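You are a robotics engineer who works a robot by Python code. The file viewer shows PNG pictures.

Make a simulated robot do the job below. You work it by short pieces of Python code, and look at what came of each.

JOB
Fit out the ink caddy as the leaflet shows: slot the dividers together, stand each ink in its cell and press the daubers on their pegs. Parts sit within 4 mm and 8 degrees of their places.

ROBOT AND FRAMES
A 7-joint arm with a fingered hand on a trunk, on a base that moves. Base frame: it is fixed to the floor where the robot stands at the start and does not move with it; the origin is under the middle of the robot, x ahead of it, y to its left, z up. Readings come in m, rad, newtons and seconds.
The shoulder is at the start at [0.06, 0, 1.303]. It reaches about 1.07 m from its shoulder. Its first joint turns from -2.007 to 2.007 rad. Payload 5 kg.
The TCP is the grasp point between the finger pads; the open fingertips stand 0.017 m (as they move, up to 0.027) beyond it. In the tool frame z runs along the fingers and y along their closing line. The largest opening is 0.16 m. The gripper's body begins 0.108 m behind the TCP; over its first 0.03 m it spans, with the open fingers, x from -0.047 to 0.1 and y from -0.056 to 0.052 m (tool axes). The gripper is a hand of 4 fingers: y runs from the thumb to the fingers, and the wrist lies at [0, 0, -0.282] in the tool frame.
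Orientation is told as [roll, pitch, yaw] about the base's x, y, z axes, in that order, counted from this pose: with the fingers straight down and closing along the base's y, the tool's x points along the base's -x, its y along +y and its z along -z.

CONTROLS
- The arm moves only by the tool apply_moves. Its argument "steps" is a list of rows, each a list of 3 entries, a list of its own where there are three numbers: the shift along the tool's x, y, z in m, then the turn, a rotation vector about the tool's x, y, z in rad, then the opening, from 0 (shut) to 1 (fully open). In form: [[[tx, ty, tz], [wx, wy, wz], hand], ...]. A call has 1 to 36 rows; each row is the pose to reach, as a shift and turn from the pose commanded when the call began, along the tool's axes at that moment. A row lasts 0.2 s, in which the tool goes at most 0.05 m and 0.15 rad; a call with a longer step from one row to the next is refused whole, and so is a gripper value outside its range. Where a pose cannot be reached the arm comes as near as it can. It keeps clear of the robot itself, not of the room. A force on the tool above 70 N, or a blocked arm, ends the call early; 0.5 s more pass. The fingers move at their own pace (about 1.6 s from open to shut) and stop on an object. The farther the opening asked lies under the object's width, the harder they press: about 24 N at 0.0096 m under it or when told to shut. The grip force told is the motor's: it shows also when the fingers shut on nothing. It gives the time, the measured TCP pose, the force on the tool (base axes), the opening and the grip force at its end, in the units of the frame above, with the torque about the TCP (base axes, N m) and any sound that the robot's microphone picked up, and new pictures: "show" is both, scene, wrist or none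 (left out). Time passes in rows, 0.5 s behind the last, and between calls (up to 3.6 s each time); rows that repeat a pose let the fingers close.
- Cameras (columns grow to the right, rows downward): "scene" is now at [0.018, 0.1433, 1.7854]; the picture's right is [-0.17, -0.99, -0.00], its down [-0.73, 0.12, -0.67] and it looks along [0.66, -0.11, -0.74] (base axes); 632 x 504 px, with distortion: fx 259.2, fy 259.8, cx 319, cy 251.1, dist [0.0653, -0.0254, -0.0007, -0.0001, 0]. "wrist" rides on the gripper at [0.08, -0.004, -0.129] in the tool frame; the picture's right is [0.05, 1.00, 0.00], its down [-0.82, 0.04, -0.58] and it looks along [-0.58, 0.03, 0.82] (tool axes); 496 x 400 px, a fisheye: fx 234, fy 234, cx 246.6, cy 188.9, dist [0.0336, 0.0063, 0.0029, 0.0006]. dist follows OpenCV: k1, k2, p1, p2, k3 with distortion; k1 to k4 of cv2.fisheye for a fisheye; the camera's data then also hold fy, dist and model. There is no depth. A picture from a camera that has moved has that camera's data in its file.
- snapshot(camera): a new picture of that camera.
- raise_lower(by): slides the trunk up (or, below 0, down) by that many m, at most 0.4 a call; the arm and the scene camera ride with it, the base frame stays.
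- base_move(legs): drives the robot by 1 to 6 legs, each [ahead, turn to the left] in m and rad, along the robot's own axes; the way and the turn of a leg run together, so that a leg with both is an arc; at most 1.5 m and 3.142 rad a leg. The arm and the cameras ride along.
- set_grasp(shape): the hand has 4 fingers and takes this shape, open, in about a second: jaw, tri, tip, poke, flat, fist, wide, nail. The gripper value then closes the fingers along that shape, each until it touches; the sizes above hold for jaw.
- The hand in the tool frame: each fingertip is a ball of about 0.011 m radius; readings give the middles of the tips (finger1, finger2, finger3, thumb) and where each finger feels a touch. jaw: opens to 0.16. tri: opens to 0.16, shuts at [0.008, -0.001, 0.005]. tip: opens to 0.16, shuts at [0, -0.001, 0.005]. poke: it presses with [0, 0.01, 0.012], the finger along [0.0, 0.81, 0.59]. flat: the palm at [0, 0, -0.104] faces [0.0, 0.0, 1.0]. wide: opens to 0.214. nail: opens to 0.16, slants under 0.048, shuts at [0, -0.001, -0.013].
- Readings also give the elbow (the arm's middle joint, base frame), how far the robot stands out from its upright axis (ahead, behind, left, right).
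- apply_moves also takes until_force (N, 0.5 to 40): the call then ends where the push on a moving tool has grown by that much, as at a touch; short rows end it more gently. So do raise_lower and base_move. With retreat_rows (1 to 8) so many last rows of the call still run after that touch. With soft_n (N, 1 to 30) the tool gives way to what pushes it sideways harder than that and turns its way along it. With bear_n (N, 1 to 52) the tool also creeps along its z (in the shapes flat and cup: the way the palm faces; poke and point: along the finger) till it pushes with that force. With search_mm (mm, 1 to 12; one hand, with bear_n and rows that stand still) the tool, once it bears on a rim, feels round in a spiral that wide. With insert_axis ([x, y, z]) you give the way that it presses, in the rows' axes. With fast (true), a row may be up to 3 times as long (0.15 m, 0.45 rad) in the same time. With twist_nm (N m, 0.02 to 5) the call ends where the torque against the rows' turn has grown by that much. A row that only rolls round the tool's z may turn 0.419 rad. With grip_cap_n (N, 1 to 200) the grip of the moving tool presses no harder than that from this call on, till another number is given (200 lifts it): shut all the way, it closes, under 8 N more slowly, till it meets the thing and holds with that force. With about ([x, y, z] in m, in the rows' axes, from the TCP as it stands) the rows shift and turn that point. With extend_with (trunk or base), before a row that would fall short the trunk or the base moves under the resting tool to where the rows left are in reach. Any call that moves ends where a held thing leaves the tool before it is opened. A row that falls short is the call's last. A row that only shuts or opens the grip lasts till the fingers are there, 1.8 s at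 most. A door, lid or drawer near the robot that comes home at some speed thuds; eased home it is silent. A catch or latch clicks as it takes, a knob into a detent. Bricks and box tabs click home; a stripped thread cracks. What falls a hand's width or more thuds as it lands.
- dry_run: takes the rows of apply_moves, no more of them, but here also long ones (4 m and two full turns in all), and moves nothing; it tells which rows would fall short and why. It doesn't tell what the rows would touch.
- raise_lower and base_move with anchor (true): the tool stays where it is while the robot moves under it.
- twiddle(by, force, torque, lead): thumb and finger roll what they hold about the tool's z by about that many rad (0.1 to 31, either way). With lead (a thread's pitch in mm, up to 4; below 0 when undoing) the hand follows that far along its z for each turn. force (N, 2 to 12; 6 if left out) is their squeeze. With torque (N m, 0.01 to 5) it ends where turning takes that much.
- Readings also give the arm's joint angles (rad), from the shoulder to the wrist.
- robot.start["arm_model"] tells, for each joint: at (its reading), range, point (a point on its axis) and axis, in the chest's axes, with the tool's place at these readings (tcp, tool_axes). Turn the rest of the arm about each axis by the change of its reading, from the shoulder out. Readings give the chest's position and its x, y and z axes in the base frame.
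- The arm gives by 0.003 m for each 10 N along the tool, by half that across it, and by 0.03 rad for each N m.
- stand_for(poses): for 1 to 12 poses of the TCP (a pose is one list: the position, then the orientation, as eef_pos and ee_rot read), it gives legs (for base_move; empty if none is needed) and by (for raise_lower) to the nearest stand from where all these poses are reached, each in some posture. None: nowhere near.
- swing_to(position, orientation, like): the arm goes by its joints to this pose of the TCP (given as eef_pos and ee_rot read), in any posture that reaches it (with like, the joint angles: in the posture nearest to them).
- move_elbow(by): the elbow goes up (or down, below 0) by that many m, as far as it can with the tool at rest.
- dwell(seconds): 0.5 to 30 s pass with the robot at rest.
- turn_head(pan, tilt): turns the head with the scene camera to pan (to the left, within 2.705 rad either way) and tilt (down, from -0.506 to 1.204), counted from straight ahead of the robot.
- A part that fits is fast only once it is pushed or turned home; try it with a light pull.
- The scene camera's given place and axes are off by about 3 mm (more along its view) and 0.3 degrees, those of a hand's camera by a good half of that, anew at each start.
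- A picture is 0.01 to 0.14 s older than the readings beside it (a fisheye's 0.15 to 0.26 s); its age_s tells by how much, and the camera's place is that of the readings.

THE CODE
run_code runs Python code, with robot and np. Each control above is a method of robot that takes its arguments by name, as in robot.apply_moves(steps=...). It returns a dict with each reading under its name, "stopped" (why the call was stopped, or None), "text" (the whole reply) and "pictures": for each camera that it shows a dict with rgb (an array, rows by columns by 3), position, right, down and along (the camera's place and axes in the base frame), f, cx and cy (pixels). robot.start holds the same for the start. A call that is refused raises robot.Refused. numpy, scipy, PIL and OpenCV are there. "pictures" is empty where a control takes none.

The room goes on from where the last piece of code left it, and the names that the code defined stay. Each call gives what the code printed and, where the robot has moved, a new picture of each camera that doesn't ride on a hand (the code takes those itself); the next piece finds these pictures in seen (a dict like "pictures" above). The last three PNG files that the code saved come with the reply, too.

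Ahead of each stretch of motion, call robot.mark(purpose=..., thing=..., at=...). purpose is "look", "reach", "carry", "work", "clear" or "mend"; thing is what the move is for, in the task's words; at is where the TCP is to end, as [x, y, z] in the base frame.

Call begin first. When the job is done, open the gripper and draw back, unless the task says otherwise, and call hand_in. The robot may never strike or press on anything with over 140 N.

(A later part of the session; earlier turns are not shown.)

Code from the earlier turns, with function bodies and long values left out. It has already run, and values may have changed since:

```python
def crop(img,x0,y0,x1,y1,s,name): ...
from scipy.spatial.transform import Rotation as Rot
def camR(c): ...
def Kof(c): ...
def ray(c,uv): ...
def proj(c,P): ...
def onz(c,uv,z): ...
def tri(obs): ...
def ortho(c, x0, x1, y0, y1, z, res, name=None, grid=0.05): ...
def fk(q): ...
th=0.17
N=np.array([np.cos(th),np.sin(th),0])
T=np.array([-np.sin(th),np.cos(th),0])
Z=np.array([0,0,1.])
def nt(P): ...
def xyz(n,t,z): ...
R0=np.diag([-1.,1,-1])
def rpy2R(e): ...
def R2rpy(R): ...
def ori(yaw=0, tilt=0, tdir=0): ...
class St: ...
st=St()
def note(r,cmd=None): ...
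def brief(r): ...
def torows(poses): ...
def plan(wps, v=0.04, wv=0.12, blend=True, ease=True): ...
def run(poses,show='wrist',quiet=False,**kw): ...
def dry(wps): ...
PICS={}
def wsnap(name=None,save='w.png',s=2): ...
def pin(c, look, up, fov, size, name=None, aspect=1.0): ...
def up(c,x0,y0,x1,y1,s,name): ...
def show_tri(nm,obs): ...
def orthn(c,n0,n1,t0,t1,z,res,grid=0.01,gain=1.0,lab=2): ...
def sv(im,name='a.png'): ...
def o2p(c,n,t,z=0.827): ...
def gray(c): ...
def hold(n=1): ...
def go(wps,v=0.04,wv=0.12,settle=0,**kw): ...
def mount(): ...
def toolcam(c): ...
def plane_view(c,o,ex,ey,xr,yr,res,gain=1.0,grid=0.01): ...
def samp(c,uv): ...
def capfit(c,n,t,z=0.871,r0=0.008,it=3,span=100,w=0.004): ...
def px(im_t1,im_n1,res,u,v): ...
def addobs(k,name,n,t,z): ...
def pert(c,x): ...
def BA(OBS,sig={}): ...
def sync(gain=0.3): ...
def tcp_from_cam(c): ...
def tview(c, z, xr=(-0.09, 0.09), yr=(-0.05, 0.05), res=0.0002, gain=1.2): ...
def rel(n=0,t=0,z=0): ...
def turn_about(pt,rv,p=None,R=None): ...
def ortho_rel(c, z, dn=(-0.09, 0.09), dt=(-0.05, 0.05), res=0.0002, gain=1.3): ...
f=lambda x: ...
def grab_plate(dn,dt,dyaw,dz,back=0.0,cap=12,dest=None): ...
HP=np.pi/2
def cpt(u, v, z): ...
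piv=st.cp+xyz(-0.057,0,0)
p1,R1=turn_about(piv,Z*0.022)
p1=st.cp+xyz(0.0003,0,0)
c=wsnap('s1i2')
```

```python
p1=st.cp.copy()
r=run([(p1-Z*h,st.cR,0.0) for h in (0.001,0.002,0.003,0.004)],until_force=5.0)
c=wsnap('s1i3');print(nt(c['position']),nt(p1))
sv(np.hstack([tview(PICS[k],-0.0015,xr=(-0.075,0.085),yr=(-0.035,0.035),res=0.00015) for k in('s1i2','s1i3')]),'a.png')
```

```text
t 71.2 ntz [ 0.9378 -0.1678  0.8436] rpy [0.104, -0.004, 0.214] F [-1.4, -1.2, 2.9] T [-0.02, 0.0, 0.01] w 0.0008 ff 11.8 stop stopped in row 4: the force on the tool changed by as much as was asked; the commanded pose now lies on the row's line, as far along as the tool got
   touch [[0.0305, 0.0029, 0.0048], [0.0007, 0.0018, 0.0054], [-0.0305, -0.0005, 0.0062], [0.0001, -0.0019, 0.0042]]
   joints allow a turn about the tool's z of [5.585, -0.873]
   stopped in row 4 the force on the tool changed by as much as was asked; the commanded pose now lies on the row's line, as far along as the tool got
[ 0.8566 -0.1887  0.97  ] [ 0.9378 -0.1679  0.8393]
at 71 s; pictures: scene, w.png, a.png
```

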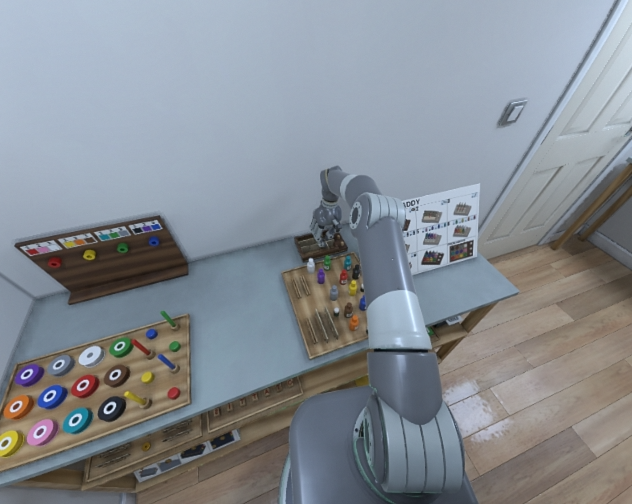

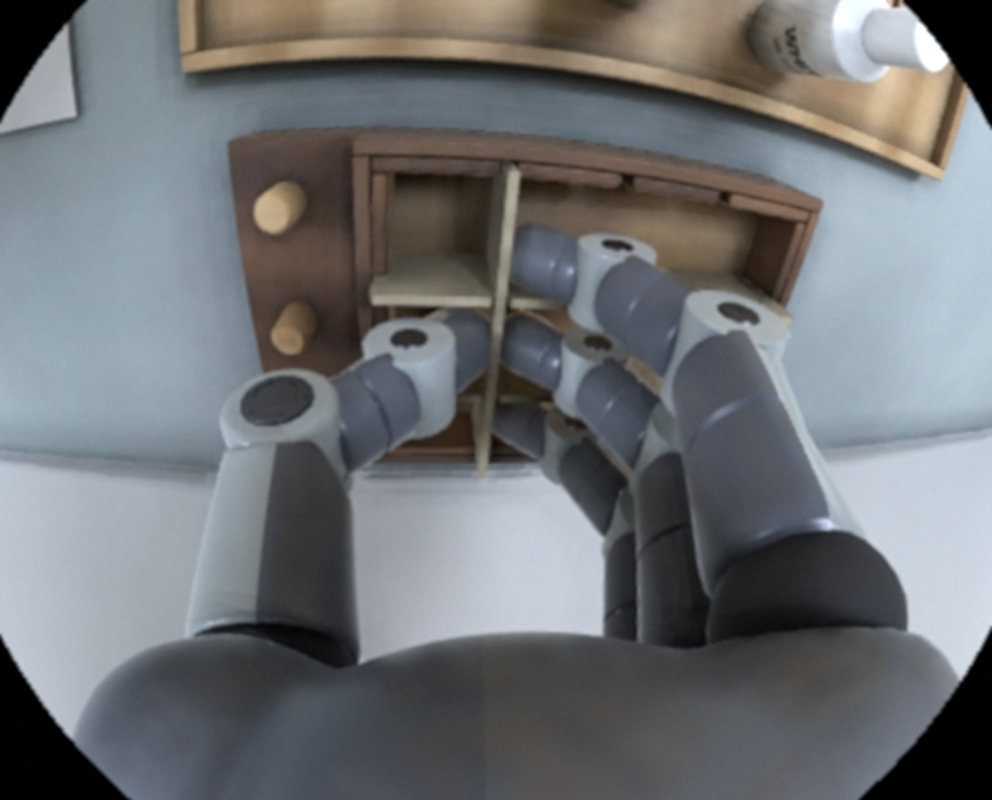

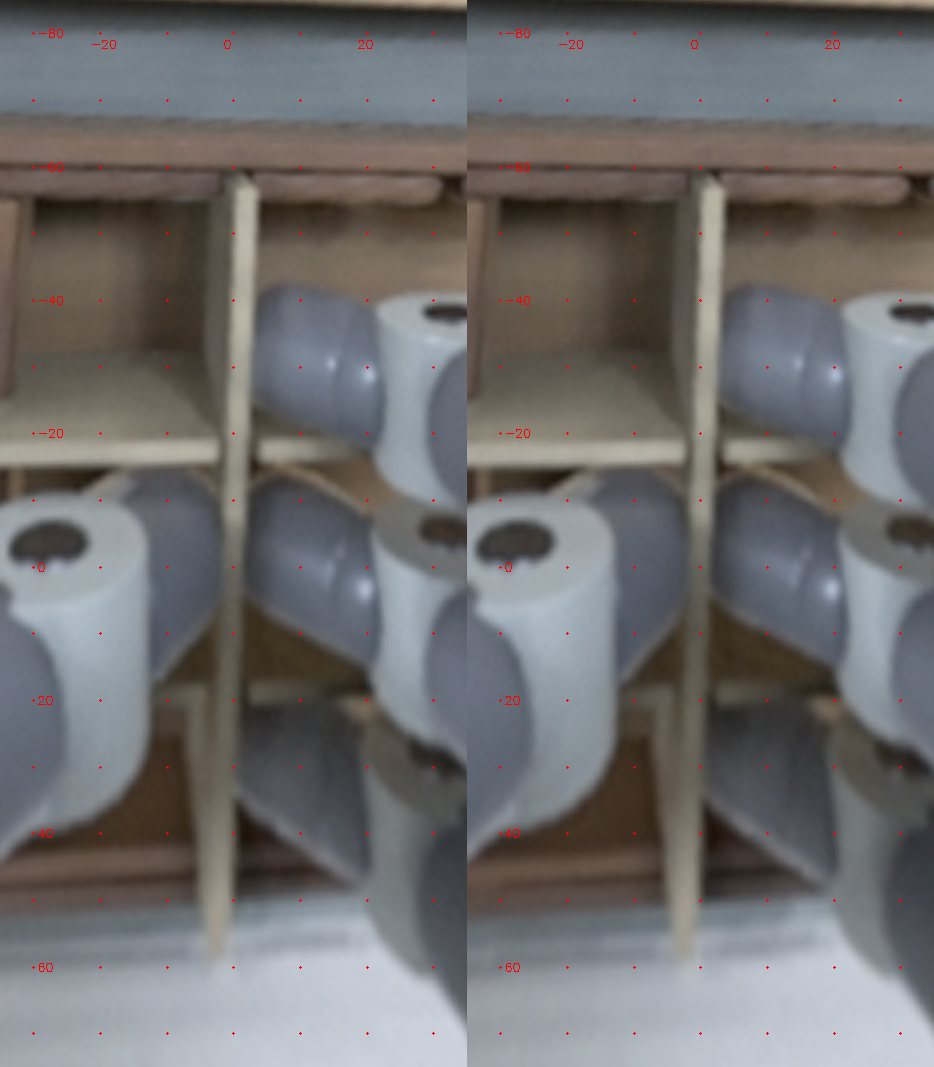

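```python
def release(thing,g0=0.045,g1=0.068,h=0.04):
    p0=st.cp.copy()
    robot.mark(purpose="clear",thing=thing,at=list(p0+Z*h))
    return run([(p0,st.cR,g0),(p0+Z*0.003,st.cR,(g0+g1)/2),(p0+Z*0.012,st.cR,g1),(p0+Z*0.024,st.cR,g1),(p0+Z*h,st.cR,g1)])
r=release('short divider')
c=wsnap('s1r',save=None)
sv(orthn(c,0.865,1.005,-0.26,-0.04,0.8455,0.00018,gain=1.4),'b.png')
sync(0.6)
Rg=ori(0.011)
robot.mark(purpose="reach",thing="short divider",at=list(xyz(0.572,-0.028,0.84)))
wp=[(xyz(0.91,-0.158,0.908),ori(0.03,0.08,HP),None),(xyz(0.61,-0.036,0.906),Rg,None),(xyz(0.572,-0.0275,0.885),Rg,0.068),(xyz(0.572,-0.0275,0.864),Rg,0.068)]
r=go(wp,v=0.04,wv=0.13,settle=2)
c=wsnap('s2h');print(r['fingertips'],nt(c['position']),r['joint angles'])
sv(ortho_rel(c,0.8415,(-0.075,0.075),(-0.10,0.05),res=0.00015),'a.png')
```

```text
t 73.2 ntz [ 0.9386 -0.168   0.8815] rpy [0.104, -0.004, 0.216] F [-0.9, -0.8, 0.8] T [0.02, 0.03, 0.01] w 0.0109 ff 0.0 stop None
   joints allow a turn about the tool's z of [5.76, -0.873]
t 76.1 ntz [ 0.571  -0.0272  0.8651] rpy [0.002, 0.0, 0.184] F [0.0, 0.0, 0.5] T [0.0, -0.03, 0.02] w 0.011 ff 0.1 stop None
   mean force [0.24, 0.37, -0.28]
   joints allow a turn about the tool's z of [6.283, -2.094]
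[[0.0299, 0.0163, 0.0052], [0.0007, 0.0158, 0.0058], [-0.0307, 0.0168, 0.0063], [-0.0002, -0.0177, 0.0047]] [ 0.4916 -0.0321  0.9928] [0.094, 0.405, 0.307, 2.389, -0.436, 0.445, -1.374]
at 76 s; pictures: scene, b.png, w.png, a.png
```

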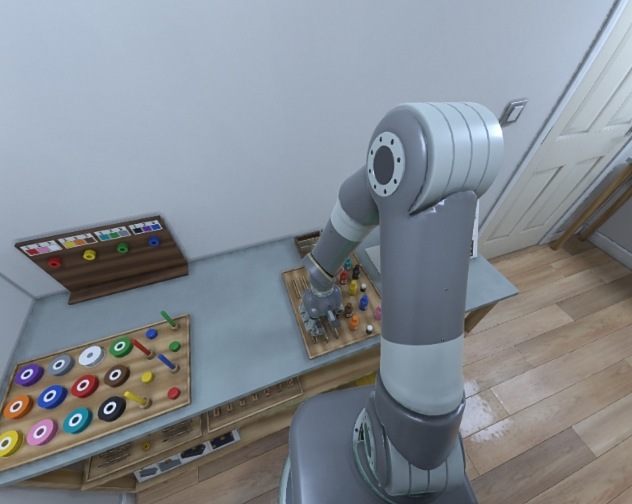

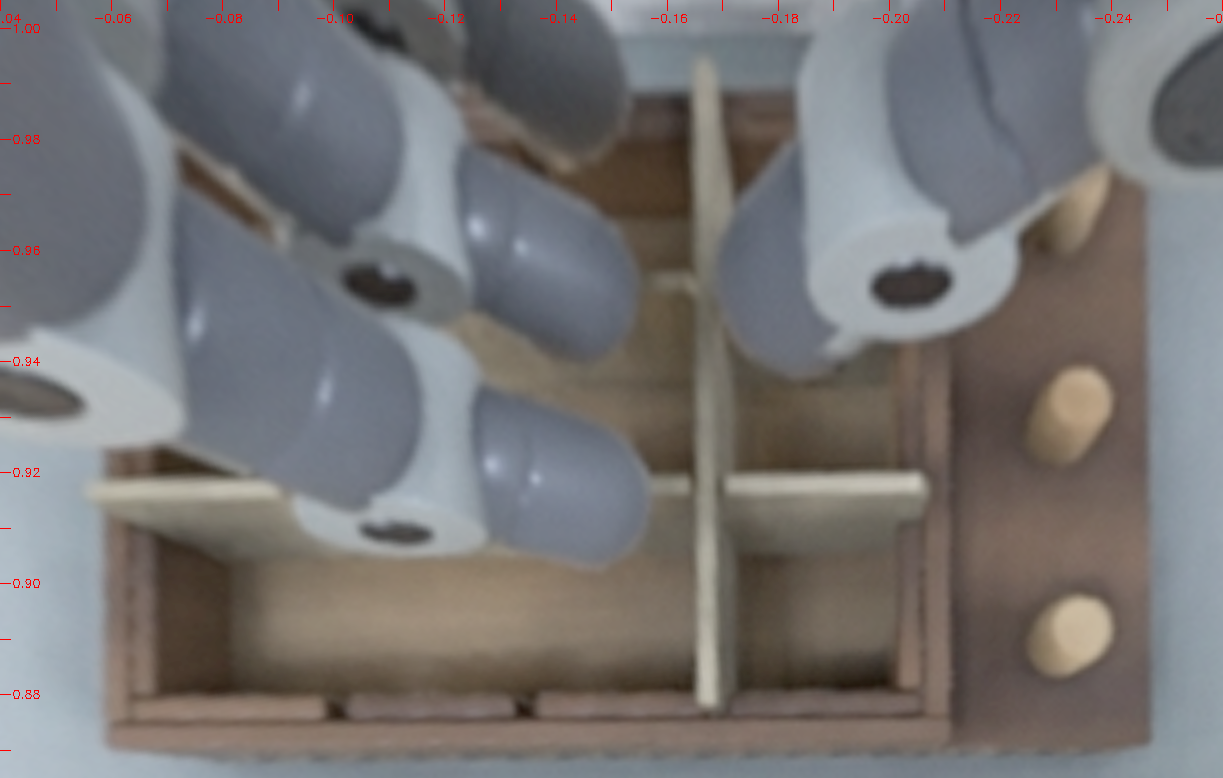

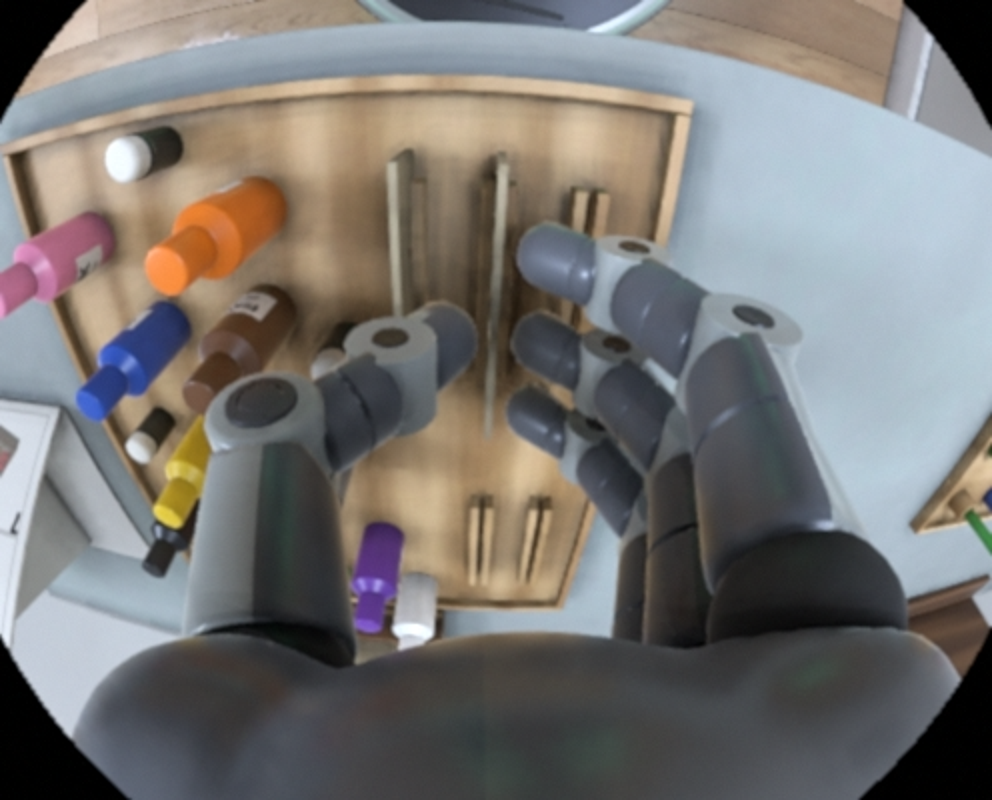

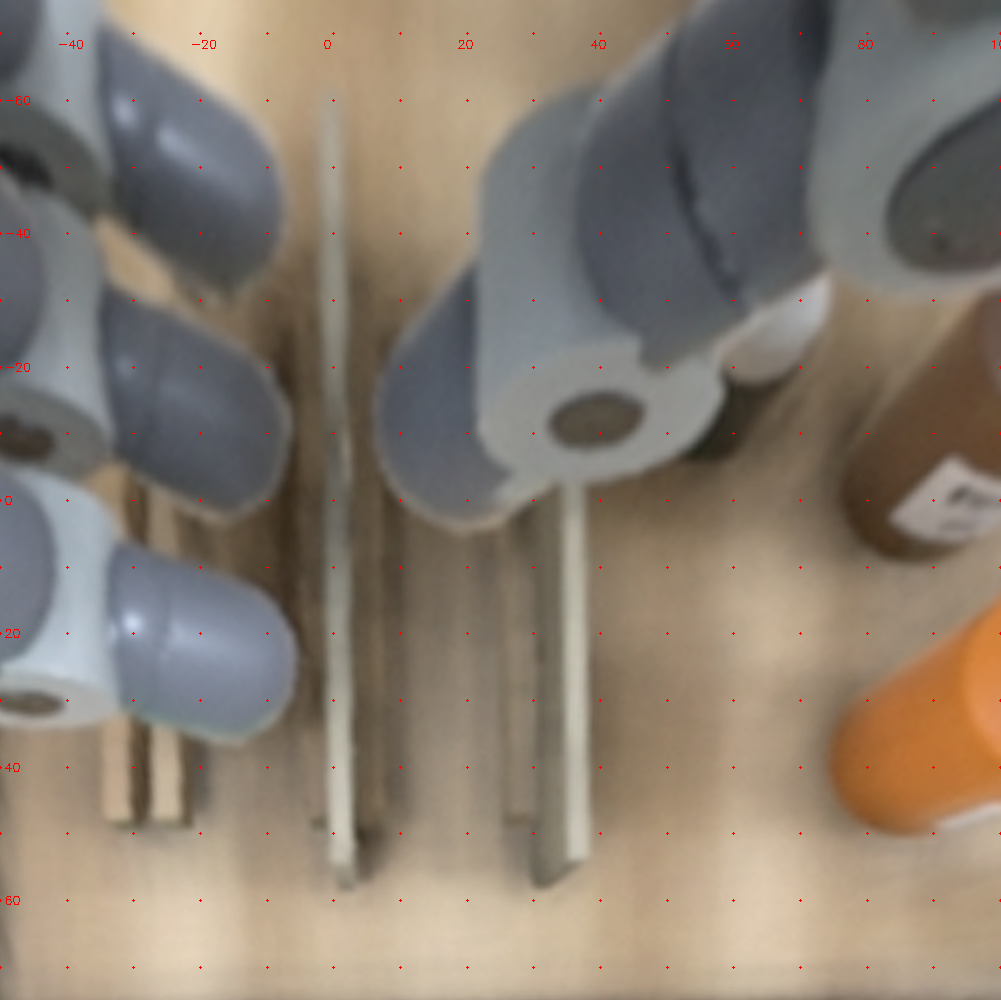

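```python
r=grab_plate(0.0024,0.0015,0.0,-0.0243,back=-0.0016,dest=cpt(0,0,0.843))
c=wsnap('s2l');print(r['fingertips'])
sv(np.hstack([tview(c,-0.0015,xr=(-0.07,0.07),yr=(-0.015,0.015),res=0.00013),tview(c,0.033,xr=(-0.07,0.07),yr=(-0.015,0.015),res=0.00013)]),'a.png')
```

```text
t 77.6 ntz [ 0.5731 -0.0255  0.8399] rpy [0.002, 0.0, 0.184] F [-0.7, -0.4, 0.5] T [-0.03, -0.01, -0.02] w 0.011 ff 0.0 stop None
   joints allow a turn about the tool's z of [6.109, -2.269]
t 79.1 ntz [ 0.5733 -0.028   0.8393] rpy [0.002, 0.0, 0.184] F [0.0, 0.0, -0.2] T [0.04, 0.0, -0.01] w 0.0004 ff 12.5 stop None
   mean force [0.13, 1.07, 0.62]
   touch [[0.0294, 0.0019, 0.0063], [0.0001, 0.002, 0.006], [-0.0305, 0.0018, 0.0061], [-0.0001, -0.0006, 0.0041]]
   joints allow a turn about the tool's z of [6.109, -2.269]
t 80.2 ntz [ 0.5743 -0.0276  0.87  ] rpy [0.0, -0.002, 0.184] F [-0.5, 0.1, 0.2] T [0.02, 0.0, 0.02] w 0.0003 ff 11.7 stop None
   touch [[0.0295, 0.0009, 0.0045], [-0.0005, 0.0022, 0.0047], [-0.0306, 0.0018, 0.0054], [0.0006, -0.0006, 0.0042]]
   joints allow a turn about the tool's z of [6.283, -2.094]
[[0.0302, 0.0103, 0.0059], [0.0003, 0.0101, 0.0057], [-0.0297, 0.01, 0.0058], [0.0, -0.012, 0.0028]]
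at 80 s; pictures: scene, w.png, a.png
```

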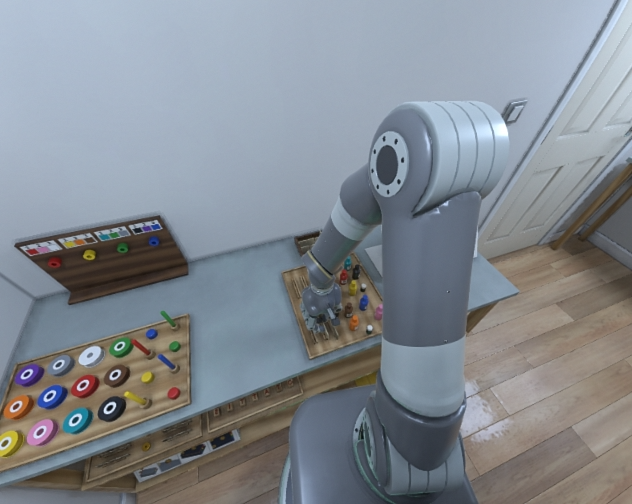

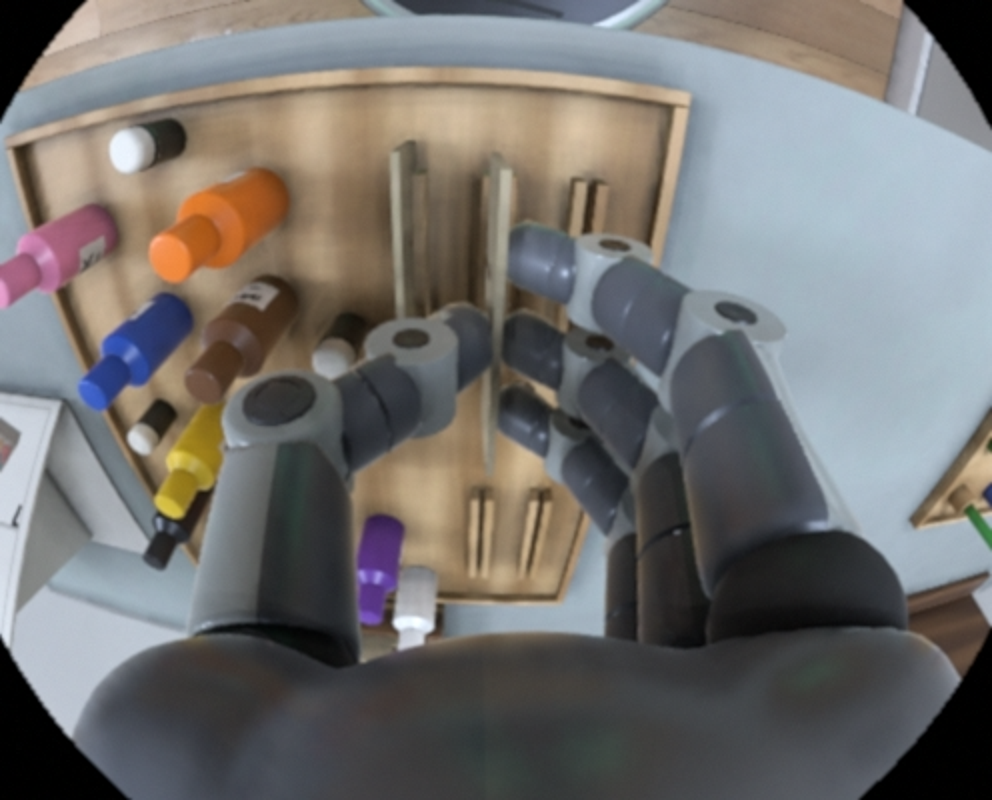

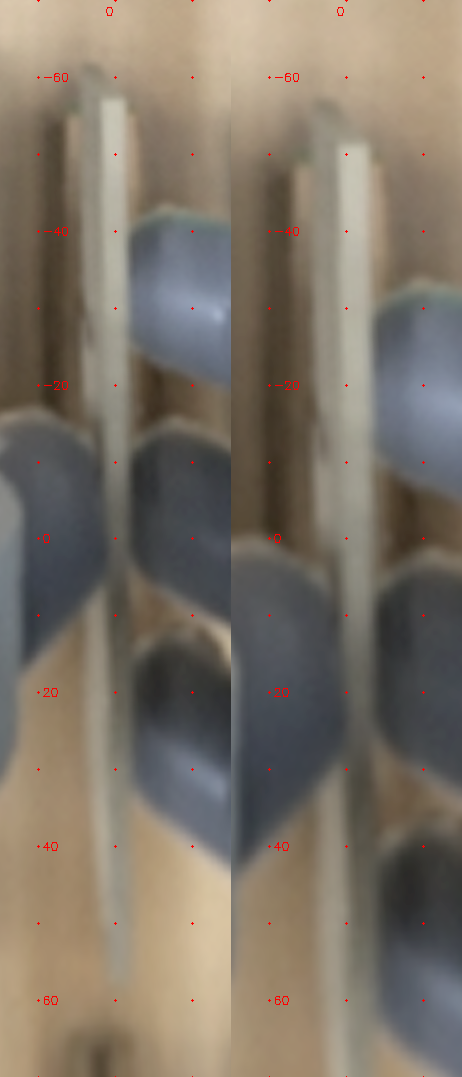

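```python
sync(0.3)
CN,CTt,CY=0.9370,-0.1318,0.006
Rs=ori(0.0,0.10,HP)
wp=[(xyz(0.585,-0.03,0.908),None,None),(xyz(0.63,-0.043,0.925),ori(0.01,0.02,HP),None),(cpt(0.008,-0.03,0.92),Rs,None),(cpt(0,0,0.903),Rs,None),(cpt(0,0,0.882),Rs,None)]
r=go(wp,v=0.036,wv=0.125,settle=2)
c=wsnap('s2c');print(r['joint angles'],nt(c['position']))
def sview(c,tc_):
    sv(np.hstack([orthn(c,0.865,1.025,tc_-0.05,tc_+0.045,z_,0.00015,gain=1.4) for z_ in (0.8455,0.8325)]),'a.png')
sview(c,-0.13)
```

```text
t 83.5 ntz [ 0.9353 -0.133   0.8808] rpy [0.095, 0.002, 0.171] F [0.6, -0.2, 0.2] T [0.01, 0.0, -0.01] w 0.0003 ff 11.9 stop None
   mean force [0.03, 0.05, -0.62]
   touch [[0.0297, 0.0024, 0.0065], [0.0002, 0.0025, 0.0052], [-0.0299, 0.0029, 0.0056], [0.0005, -0.0012, 0.0036]]
   joints allow a turn about the tool's z of [5.585, -1.047]
[0.136, 1.122, 0.312, 0.911, -0.59, 1.363, -2.035] [ 0.8548 -0.1481  1.0083]
at 84 s; pictures: scene, w.png, a.png
```

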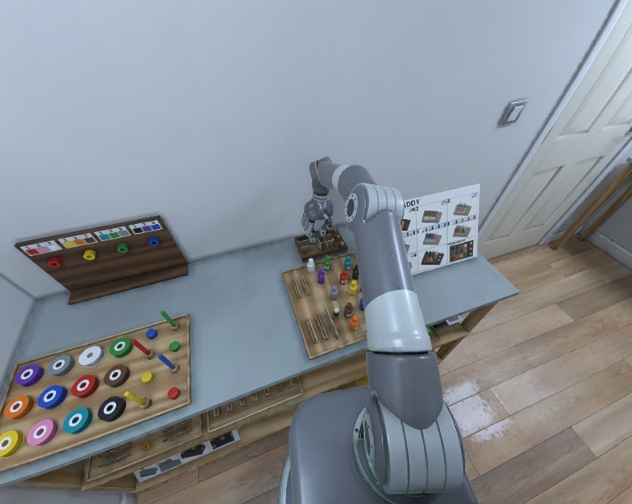

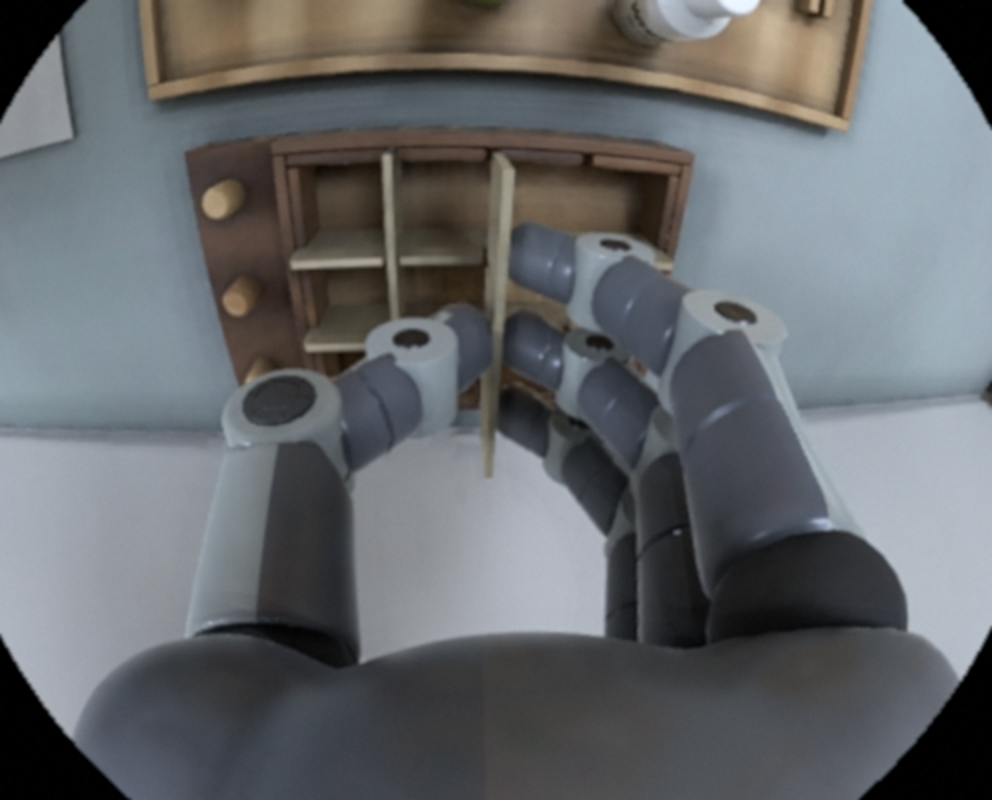

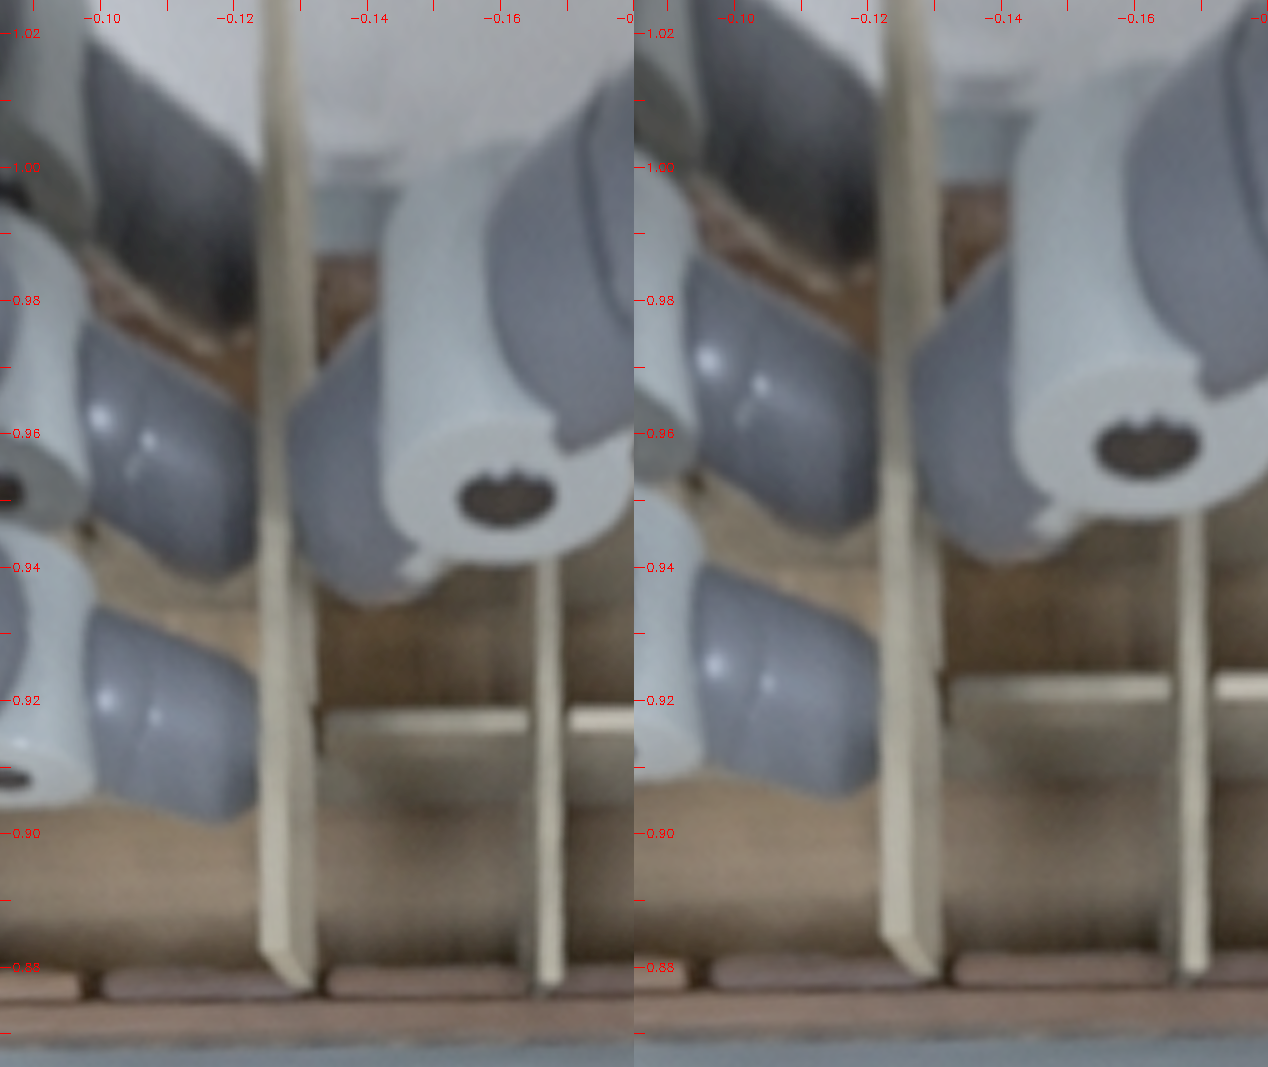

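```python
p1=st.cp+xyz(0.0013,0,0)
r=go([(p1-Z*0.002,None,None),(p1-Z*0.012,None,None)],v=0.005,settle=2,until_force=2.5)
c=wsnap('s2c2',save=None);print(nt(c['position']))
sview(c,-0.13)
```

```text
t 84.9 ntz [ 0.9388 -0.1318  0.8695] rpy [0.095, 0.002, 0.173] F [-0.1, 0.3, 0.7] T [0.0, 0.03, -0.02] w 0.0003 ff 12.0 stop None
   mean force [0.01, 0.05, -0.16]
   touch [[0.03, 0.0018, 0.0061], [0.0, 0.0012, 0.0049], [-0.0304, 0.0016, 0.0051], [-0.0002, -0.0007, 0.0042]]
   joints allow a turn about the tool's z of [5.585, -1.047]
[ 0.857  -0.1472  0.9969]
at 85 s; pictures: scene, a.png
```

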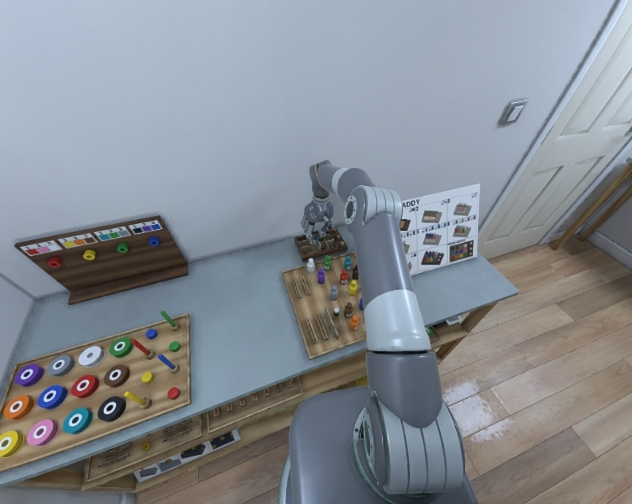

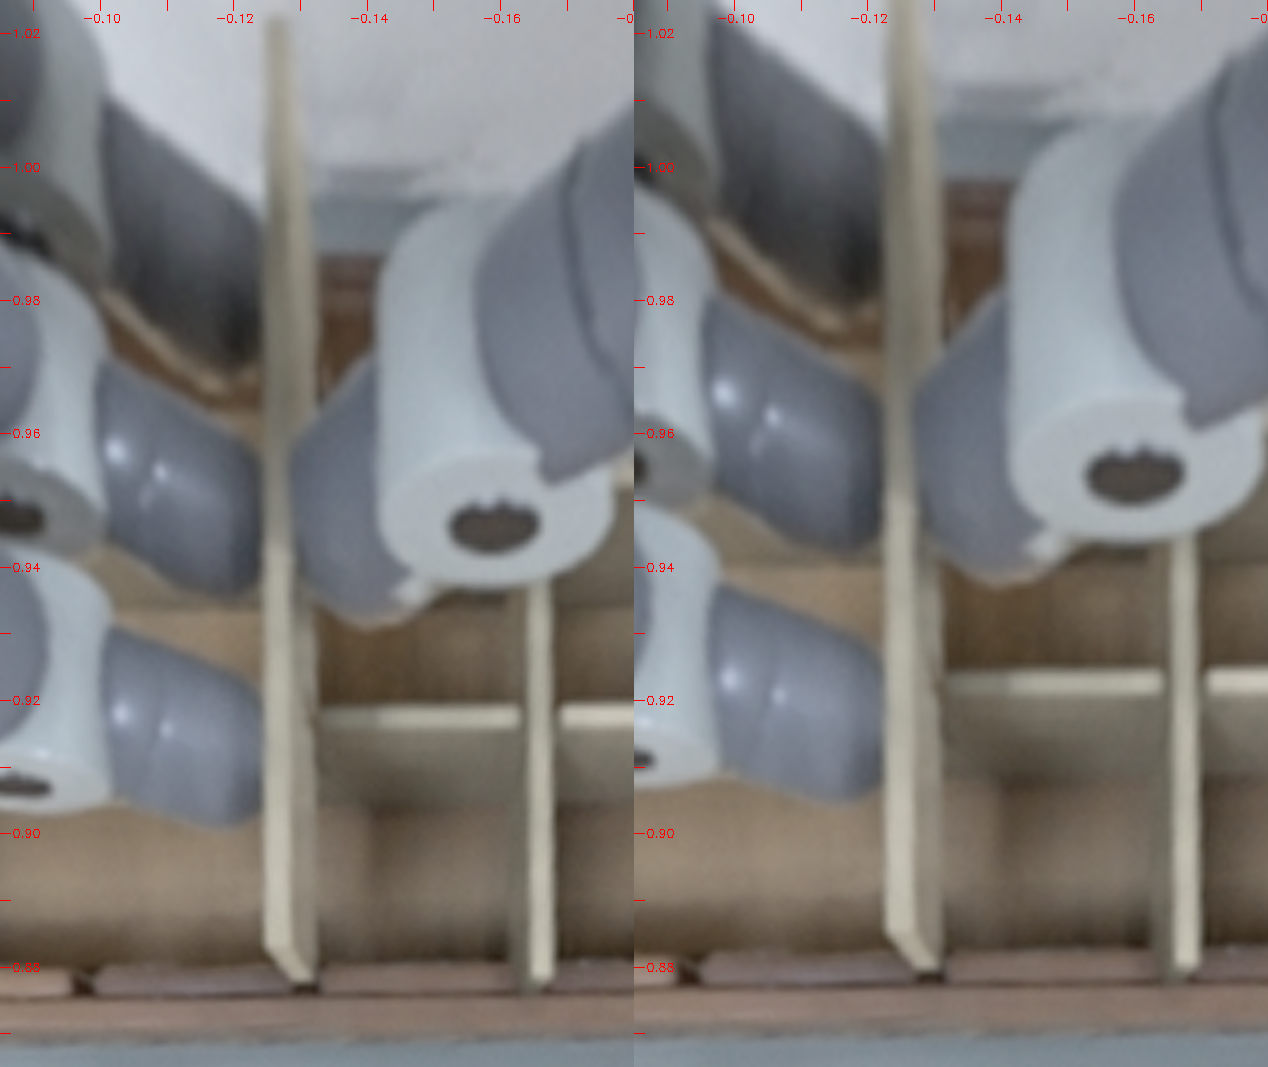

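```python
def push_plate(dn,dt,dyaw,depth=0.034):
    robot.mark(purpose="work",thing="short divider",at=list(st.cp-Z*0.026))
    p1,R1=turn_about(st.cp,Z*dyaw);p1=p1+xyz(dn,dt,0)
    hs=[0.001,0.003,0.005,0.007,0.009,0.011,0.0135,0.016,0.019,0.022,0.025,0.028,0.031,depth]
    return run([(p1,R1,0.0)]+[(p1-Z*h,R1,0.0) for h in hs],until_force=9.0)
r=push_plate(-0.0007,0.0005,0.004)
c=wsnap('s2i');print(nt(c['position']))
sv(np.hstack([orthn(c,0.865,1.025,-0.18,-0.085,0.8455,0.00015,gain=1.4),tview(c,-0.0015,xr=(-0.075,0.085),yr=(-0.015,0.015),res=0.00015)[:1067]]),'a.png')
```

```text
t 88.6 ntz [ 0.9377 -0.1299  0.8417] rpy [0.095, 0.0, 0.171] F [-0.8, -0.6, 1.7] T [-0.01, -0.04, -0.01] w 0.0008 ff 11.4 stop stopped in row 15: the force on the tool changed by as much as was asked; the commanded pose now lies on the row's line, as far along as the tool got
   touch [[0.0304, 0.0017, 0.0048], [0.0003, 0.0014, 0.0061], [-0.0299, 0.0021, 0.0056], [-0.0003, -0.0009, 0.0038]]
   joints allow a turn about the tool's z of [5.585, -1.047]
   stopped in row 15 the force on the tool changed by as much as was asked; the commanded pose now lies on the row's line, as far along as the tool got
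[ 0.8553 -0.1464  0.9694]
at 89 s; pictures: scene, w.png, a.png
```

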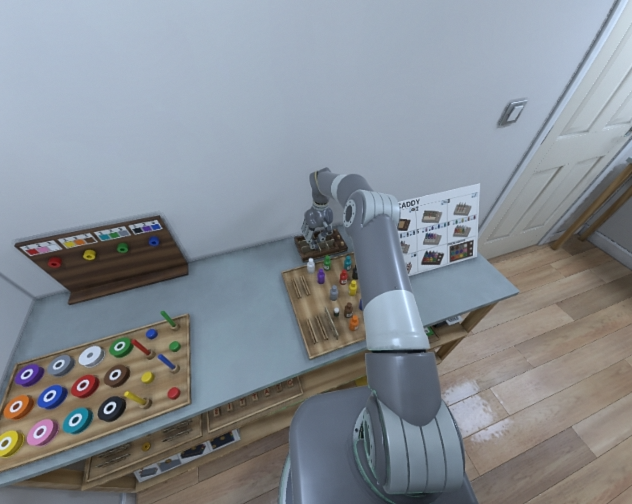

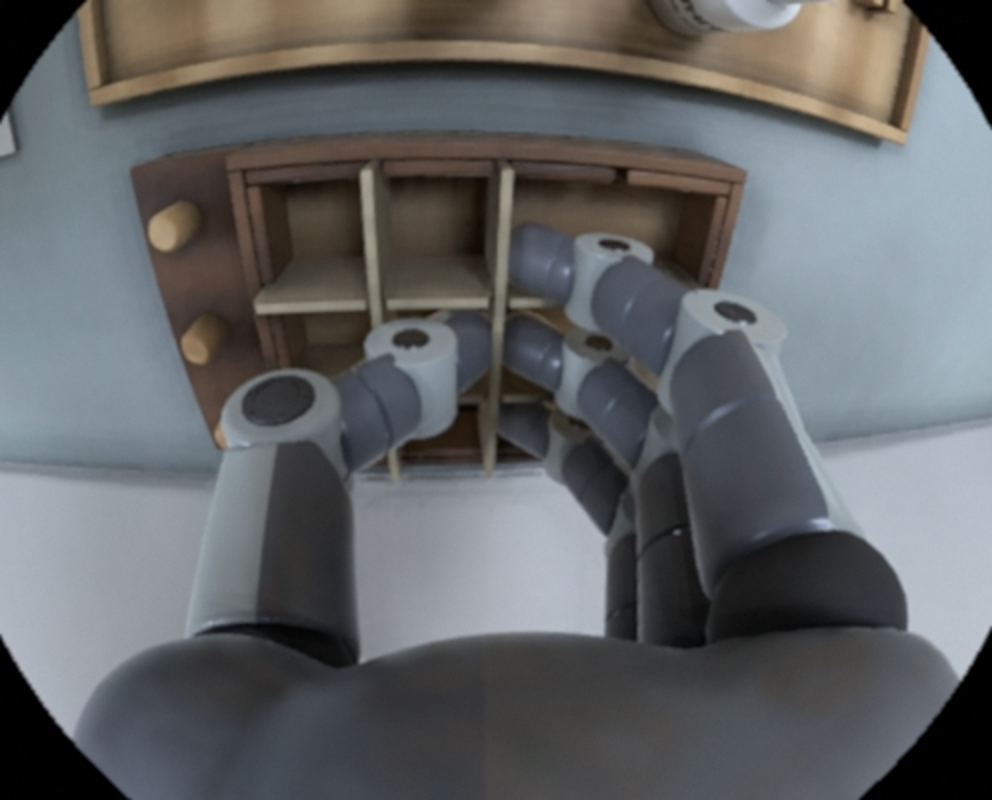

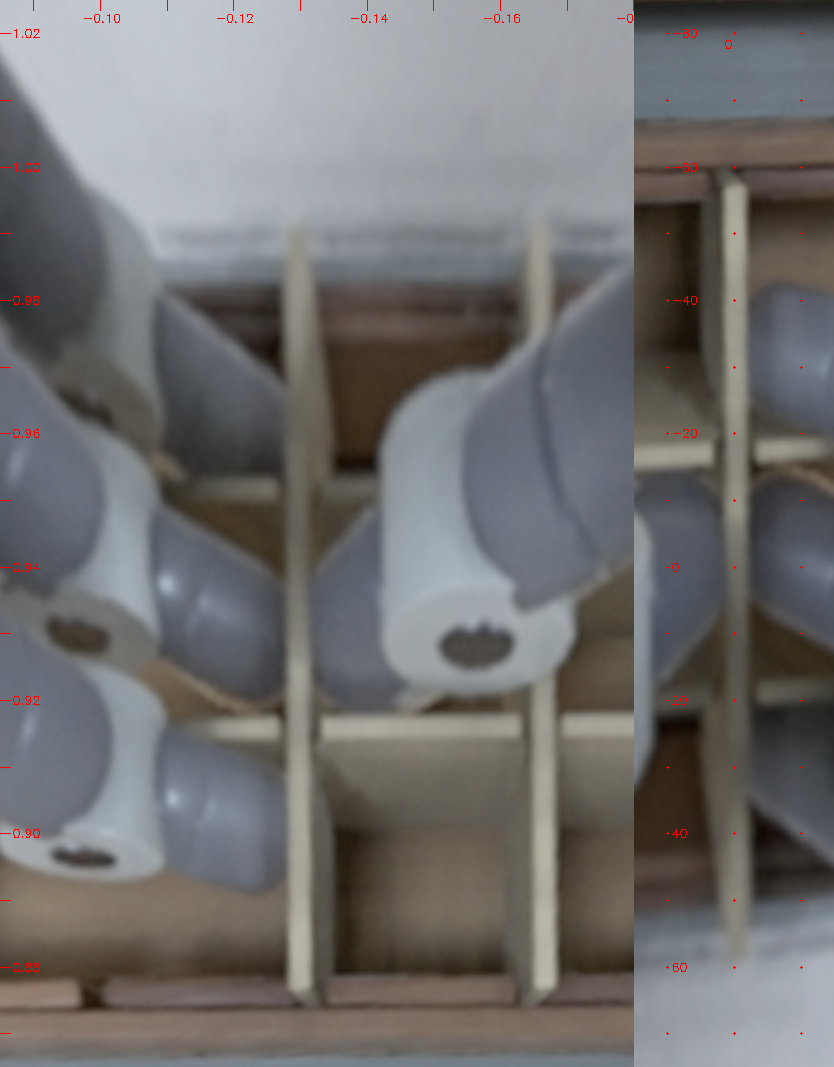

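```python
r=release('short divider')
c=wsnap('s2r',save=None)
sv(orthn(c,0.865,1.005,-0.26,-0.04,0.8455,0.00018,gain=1.4),'b.png')
sync(0.5)
def ori2(yaw,pitch,roll):
    # pitch: fingers toward the wall; roll: fingers toward the left
    return Rot.from_rotvec(Z*(th+yaw)).as_matrix()@Rot.from_euler('yx',[-pitch,roll]).as_matrix()@R0
Rg=ori2(0.012,0.12,-0.02)
print(Rg[:,2]@N,Rg[:,2]@T)
robot.mark(purpose="reach",thing="short divider",at=list(xyz(0.573,-0.063,0.84)))
wp=[(xyz(0.91,-0.126,0.908),ori2(0.0,0.01,0.08),None),(xyz(0.61,-0.066,0.907),Rg,None),(xyz(0.5725,-0.063,0.887),Rg,0.068),(xyz(0.5725,-0.063,0.866),Rg,0.068)]
dry(wp)
r=go(wp,v=0.04,wv=0.13,settle=2)
c=wsnap('s3h');print(r['fingertips'],nt(c['position']),r['joint angles'])
sv(np.hstack([ortho_rel(c,0.8425,(-0.075,0.075),(-0.04,0.04),res=0.00015),ortho_rel(c,0.876,(-0.075,0.075),(-0.10,0.0),res=0.00015)]),'a.png')
```

```text
t 90.7 ntz [ 0.9351 -0.132   0.881 ] rpy [0.095, 0.0, 0.171] F [1.6, -0.8, 0.2] T [0.0, 0.01, 0.0] w 0.0102 ff 0.0 stop None
   joints allow a turn about the tool's z of [5.585, -1.047]
0.11994184058325451 -0.018416907456131195
every row is in reach
fingertips at the last pose, as now bent (base frame): [[0.543, 0.043, 0.857], [0.573, 0.049, 0.86], [0.602, 0.054, 0.865], [0.579, 0.015, 0.864]]
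t 93.6 ntz [ 0.5722 -0.0639  0.8688] rpy [-0.018, -0.117, 0.188] F [0.7, -1.2, 0.1] T [0.01, -0.03, 0.0] w 0.0098 ff 0.1 stop None
   mean force [0.45, -0.59, -0.3]
   joints allow a turn about the tool's z of [6.109, -2.269]
[[0.0299, 0.0159, 0.0059], [-0.0003, 0.0158, 0.007], [-0.0303, 0.0163, 0.0057], [-0.0002, -0.0176, 0.0047]] [ 0.4773 -0.0682  0.9854] [0.14, 0.346, 0.248, 2.482, -0.478, 0.257, -1.332]
at 94 s; pictures: scene, b.png, w.png, a.png
```

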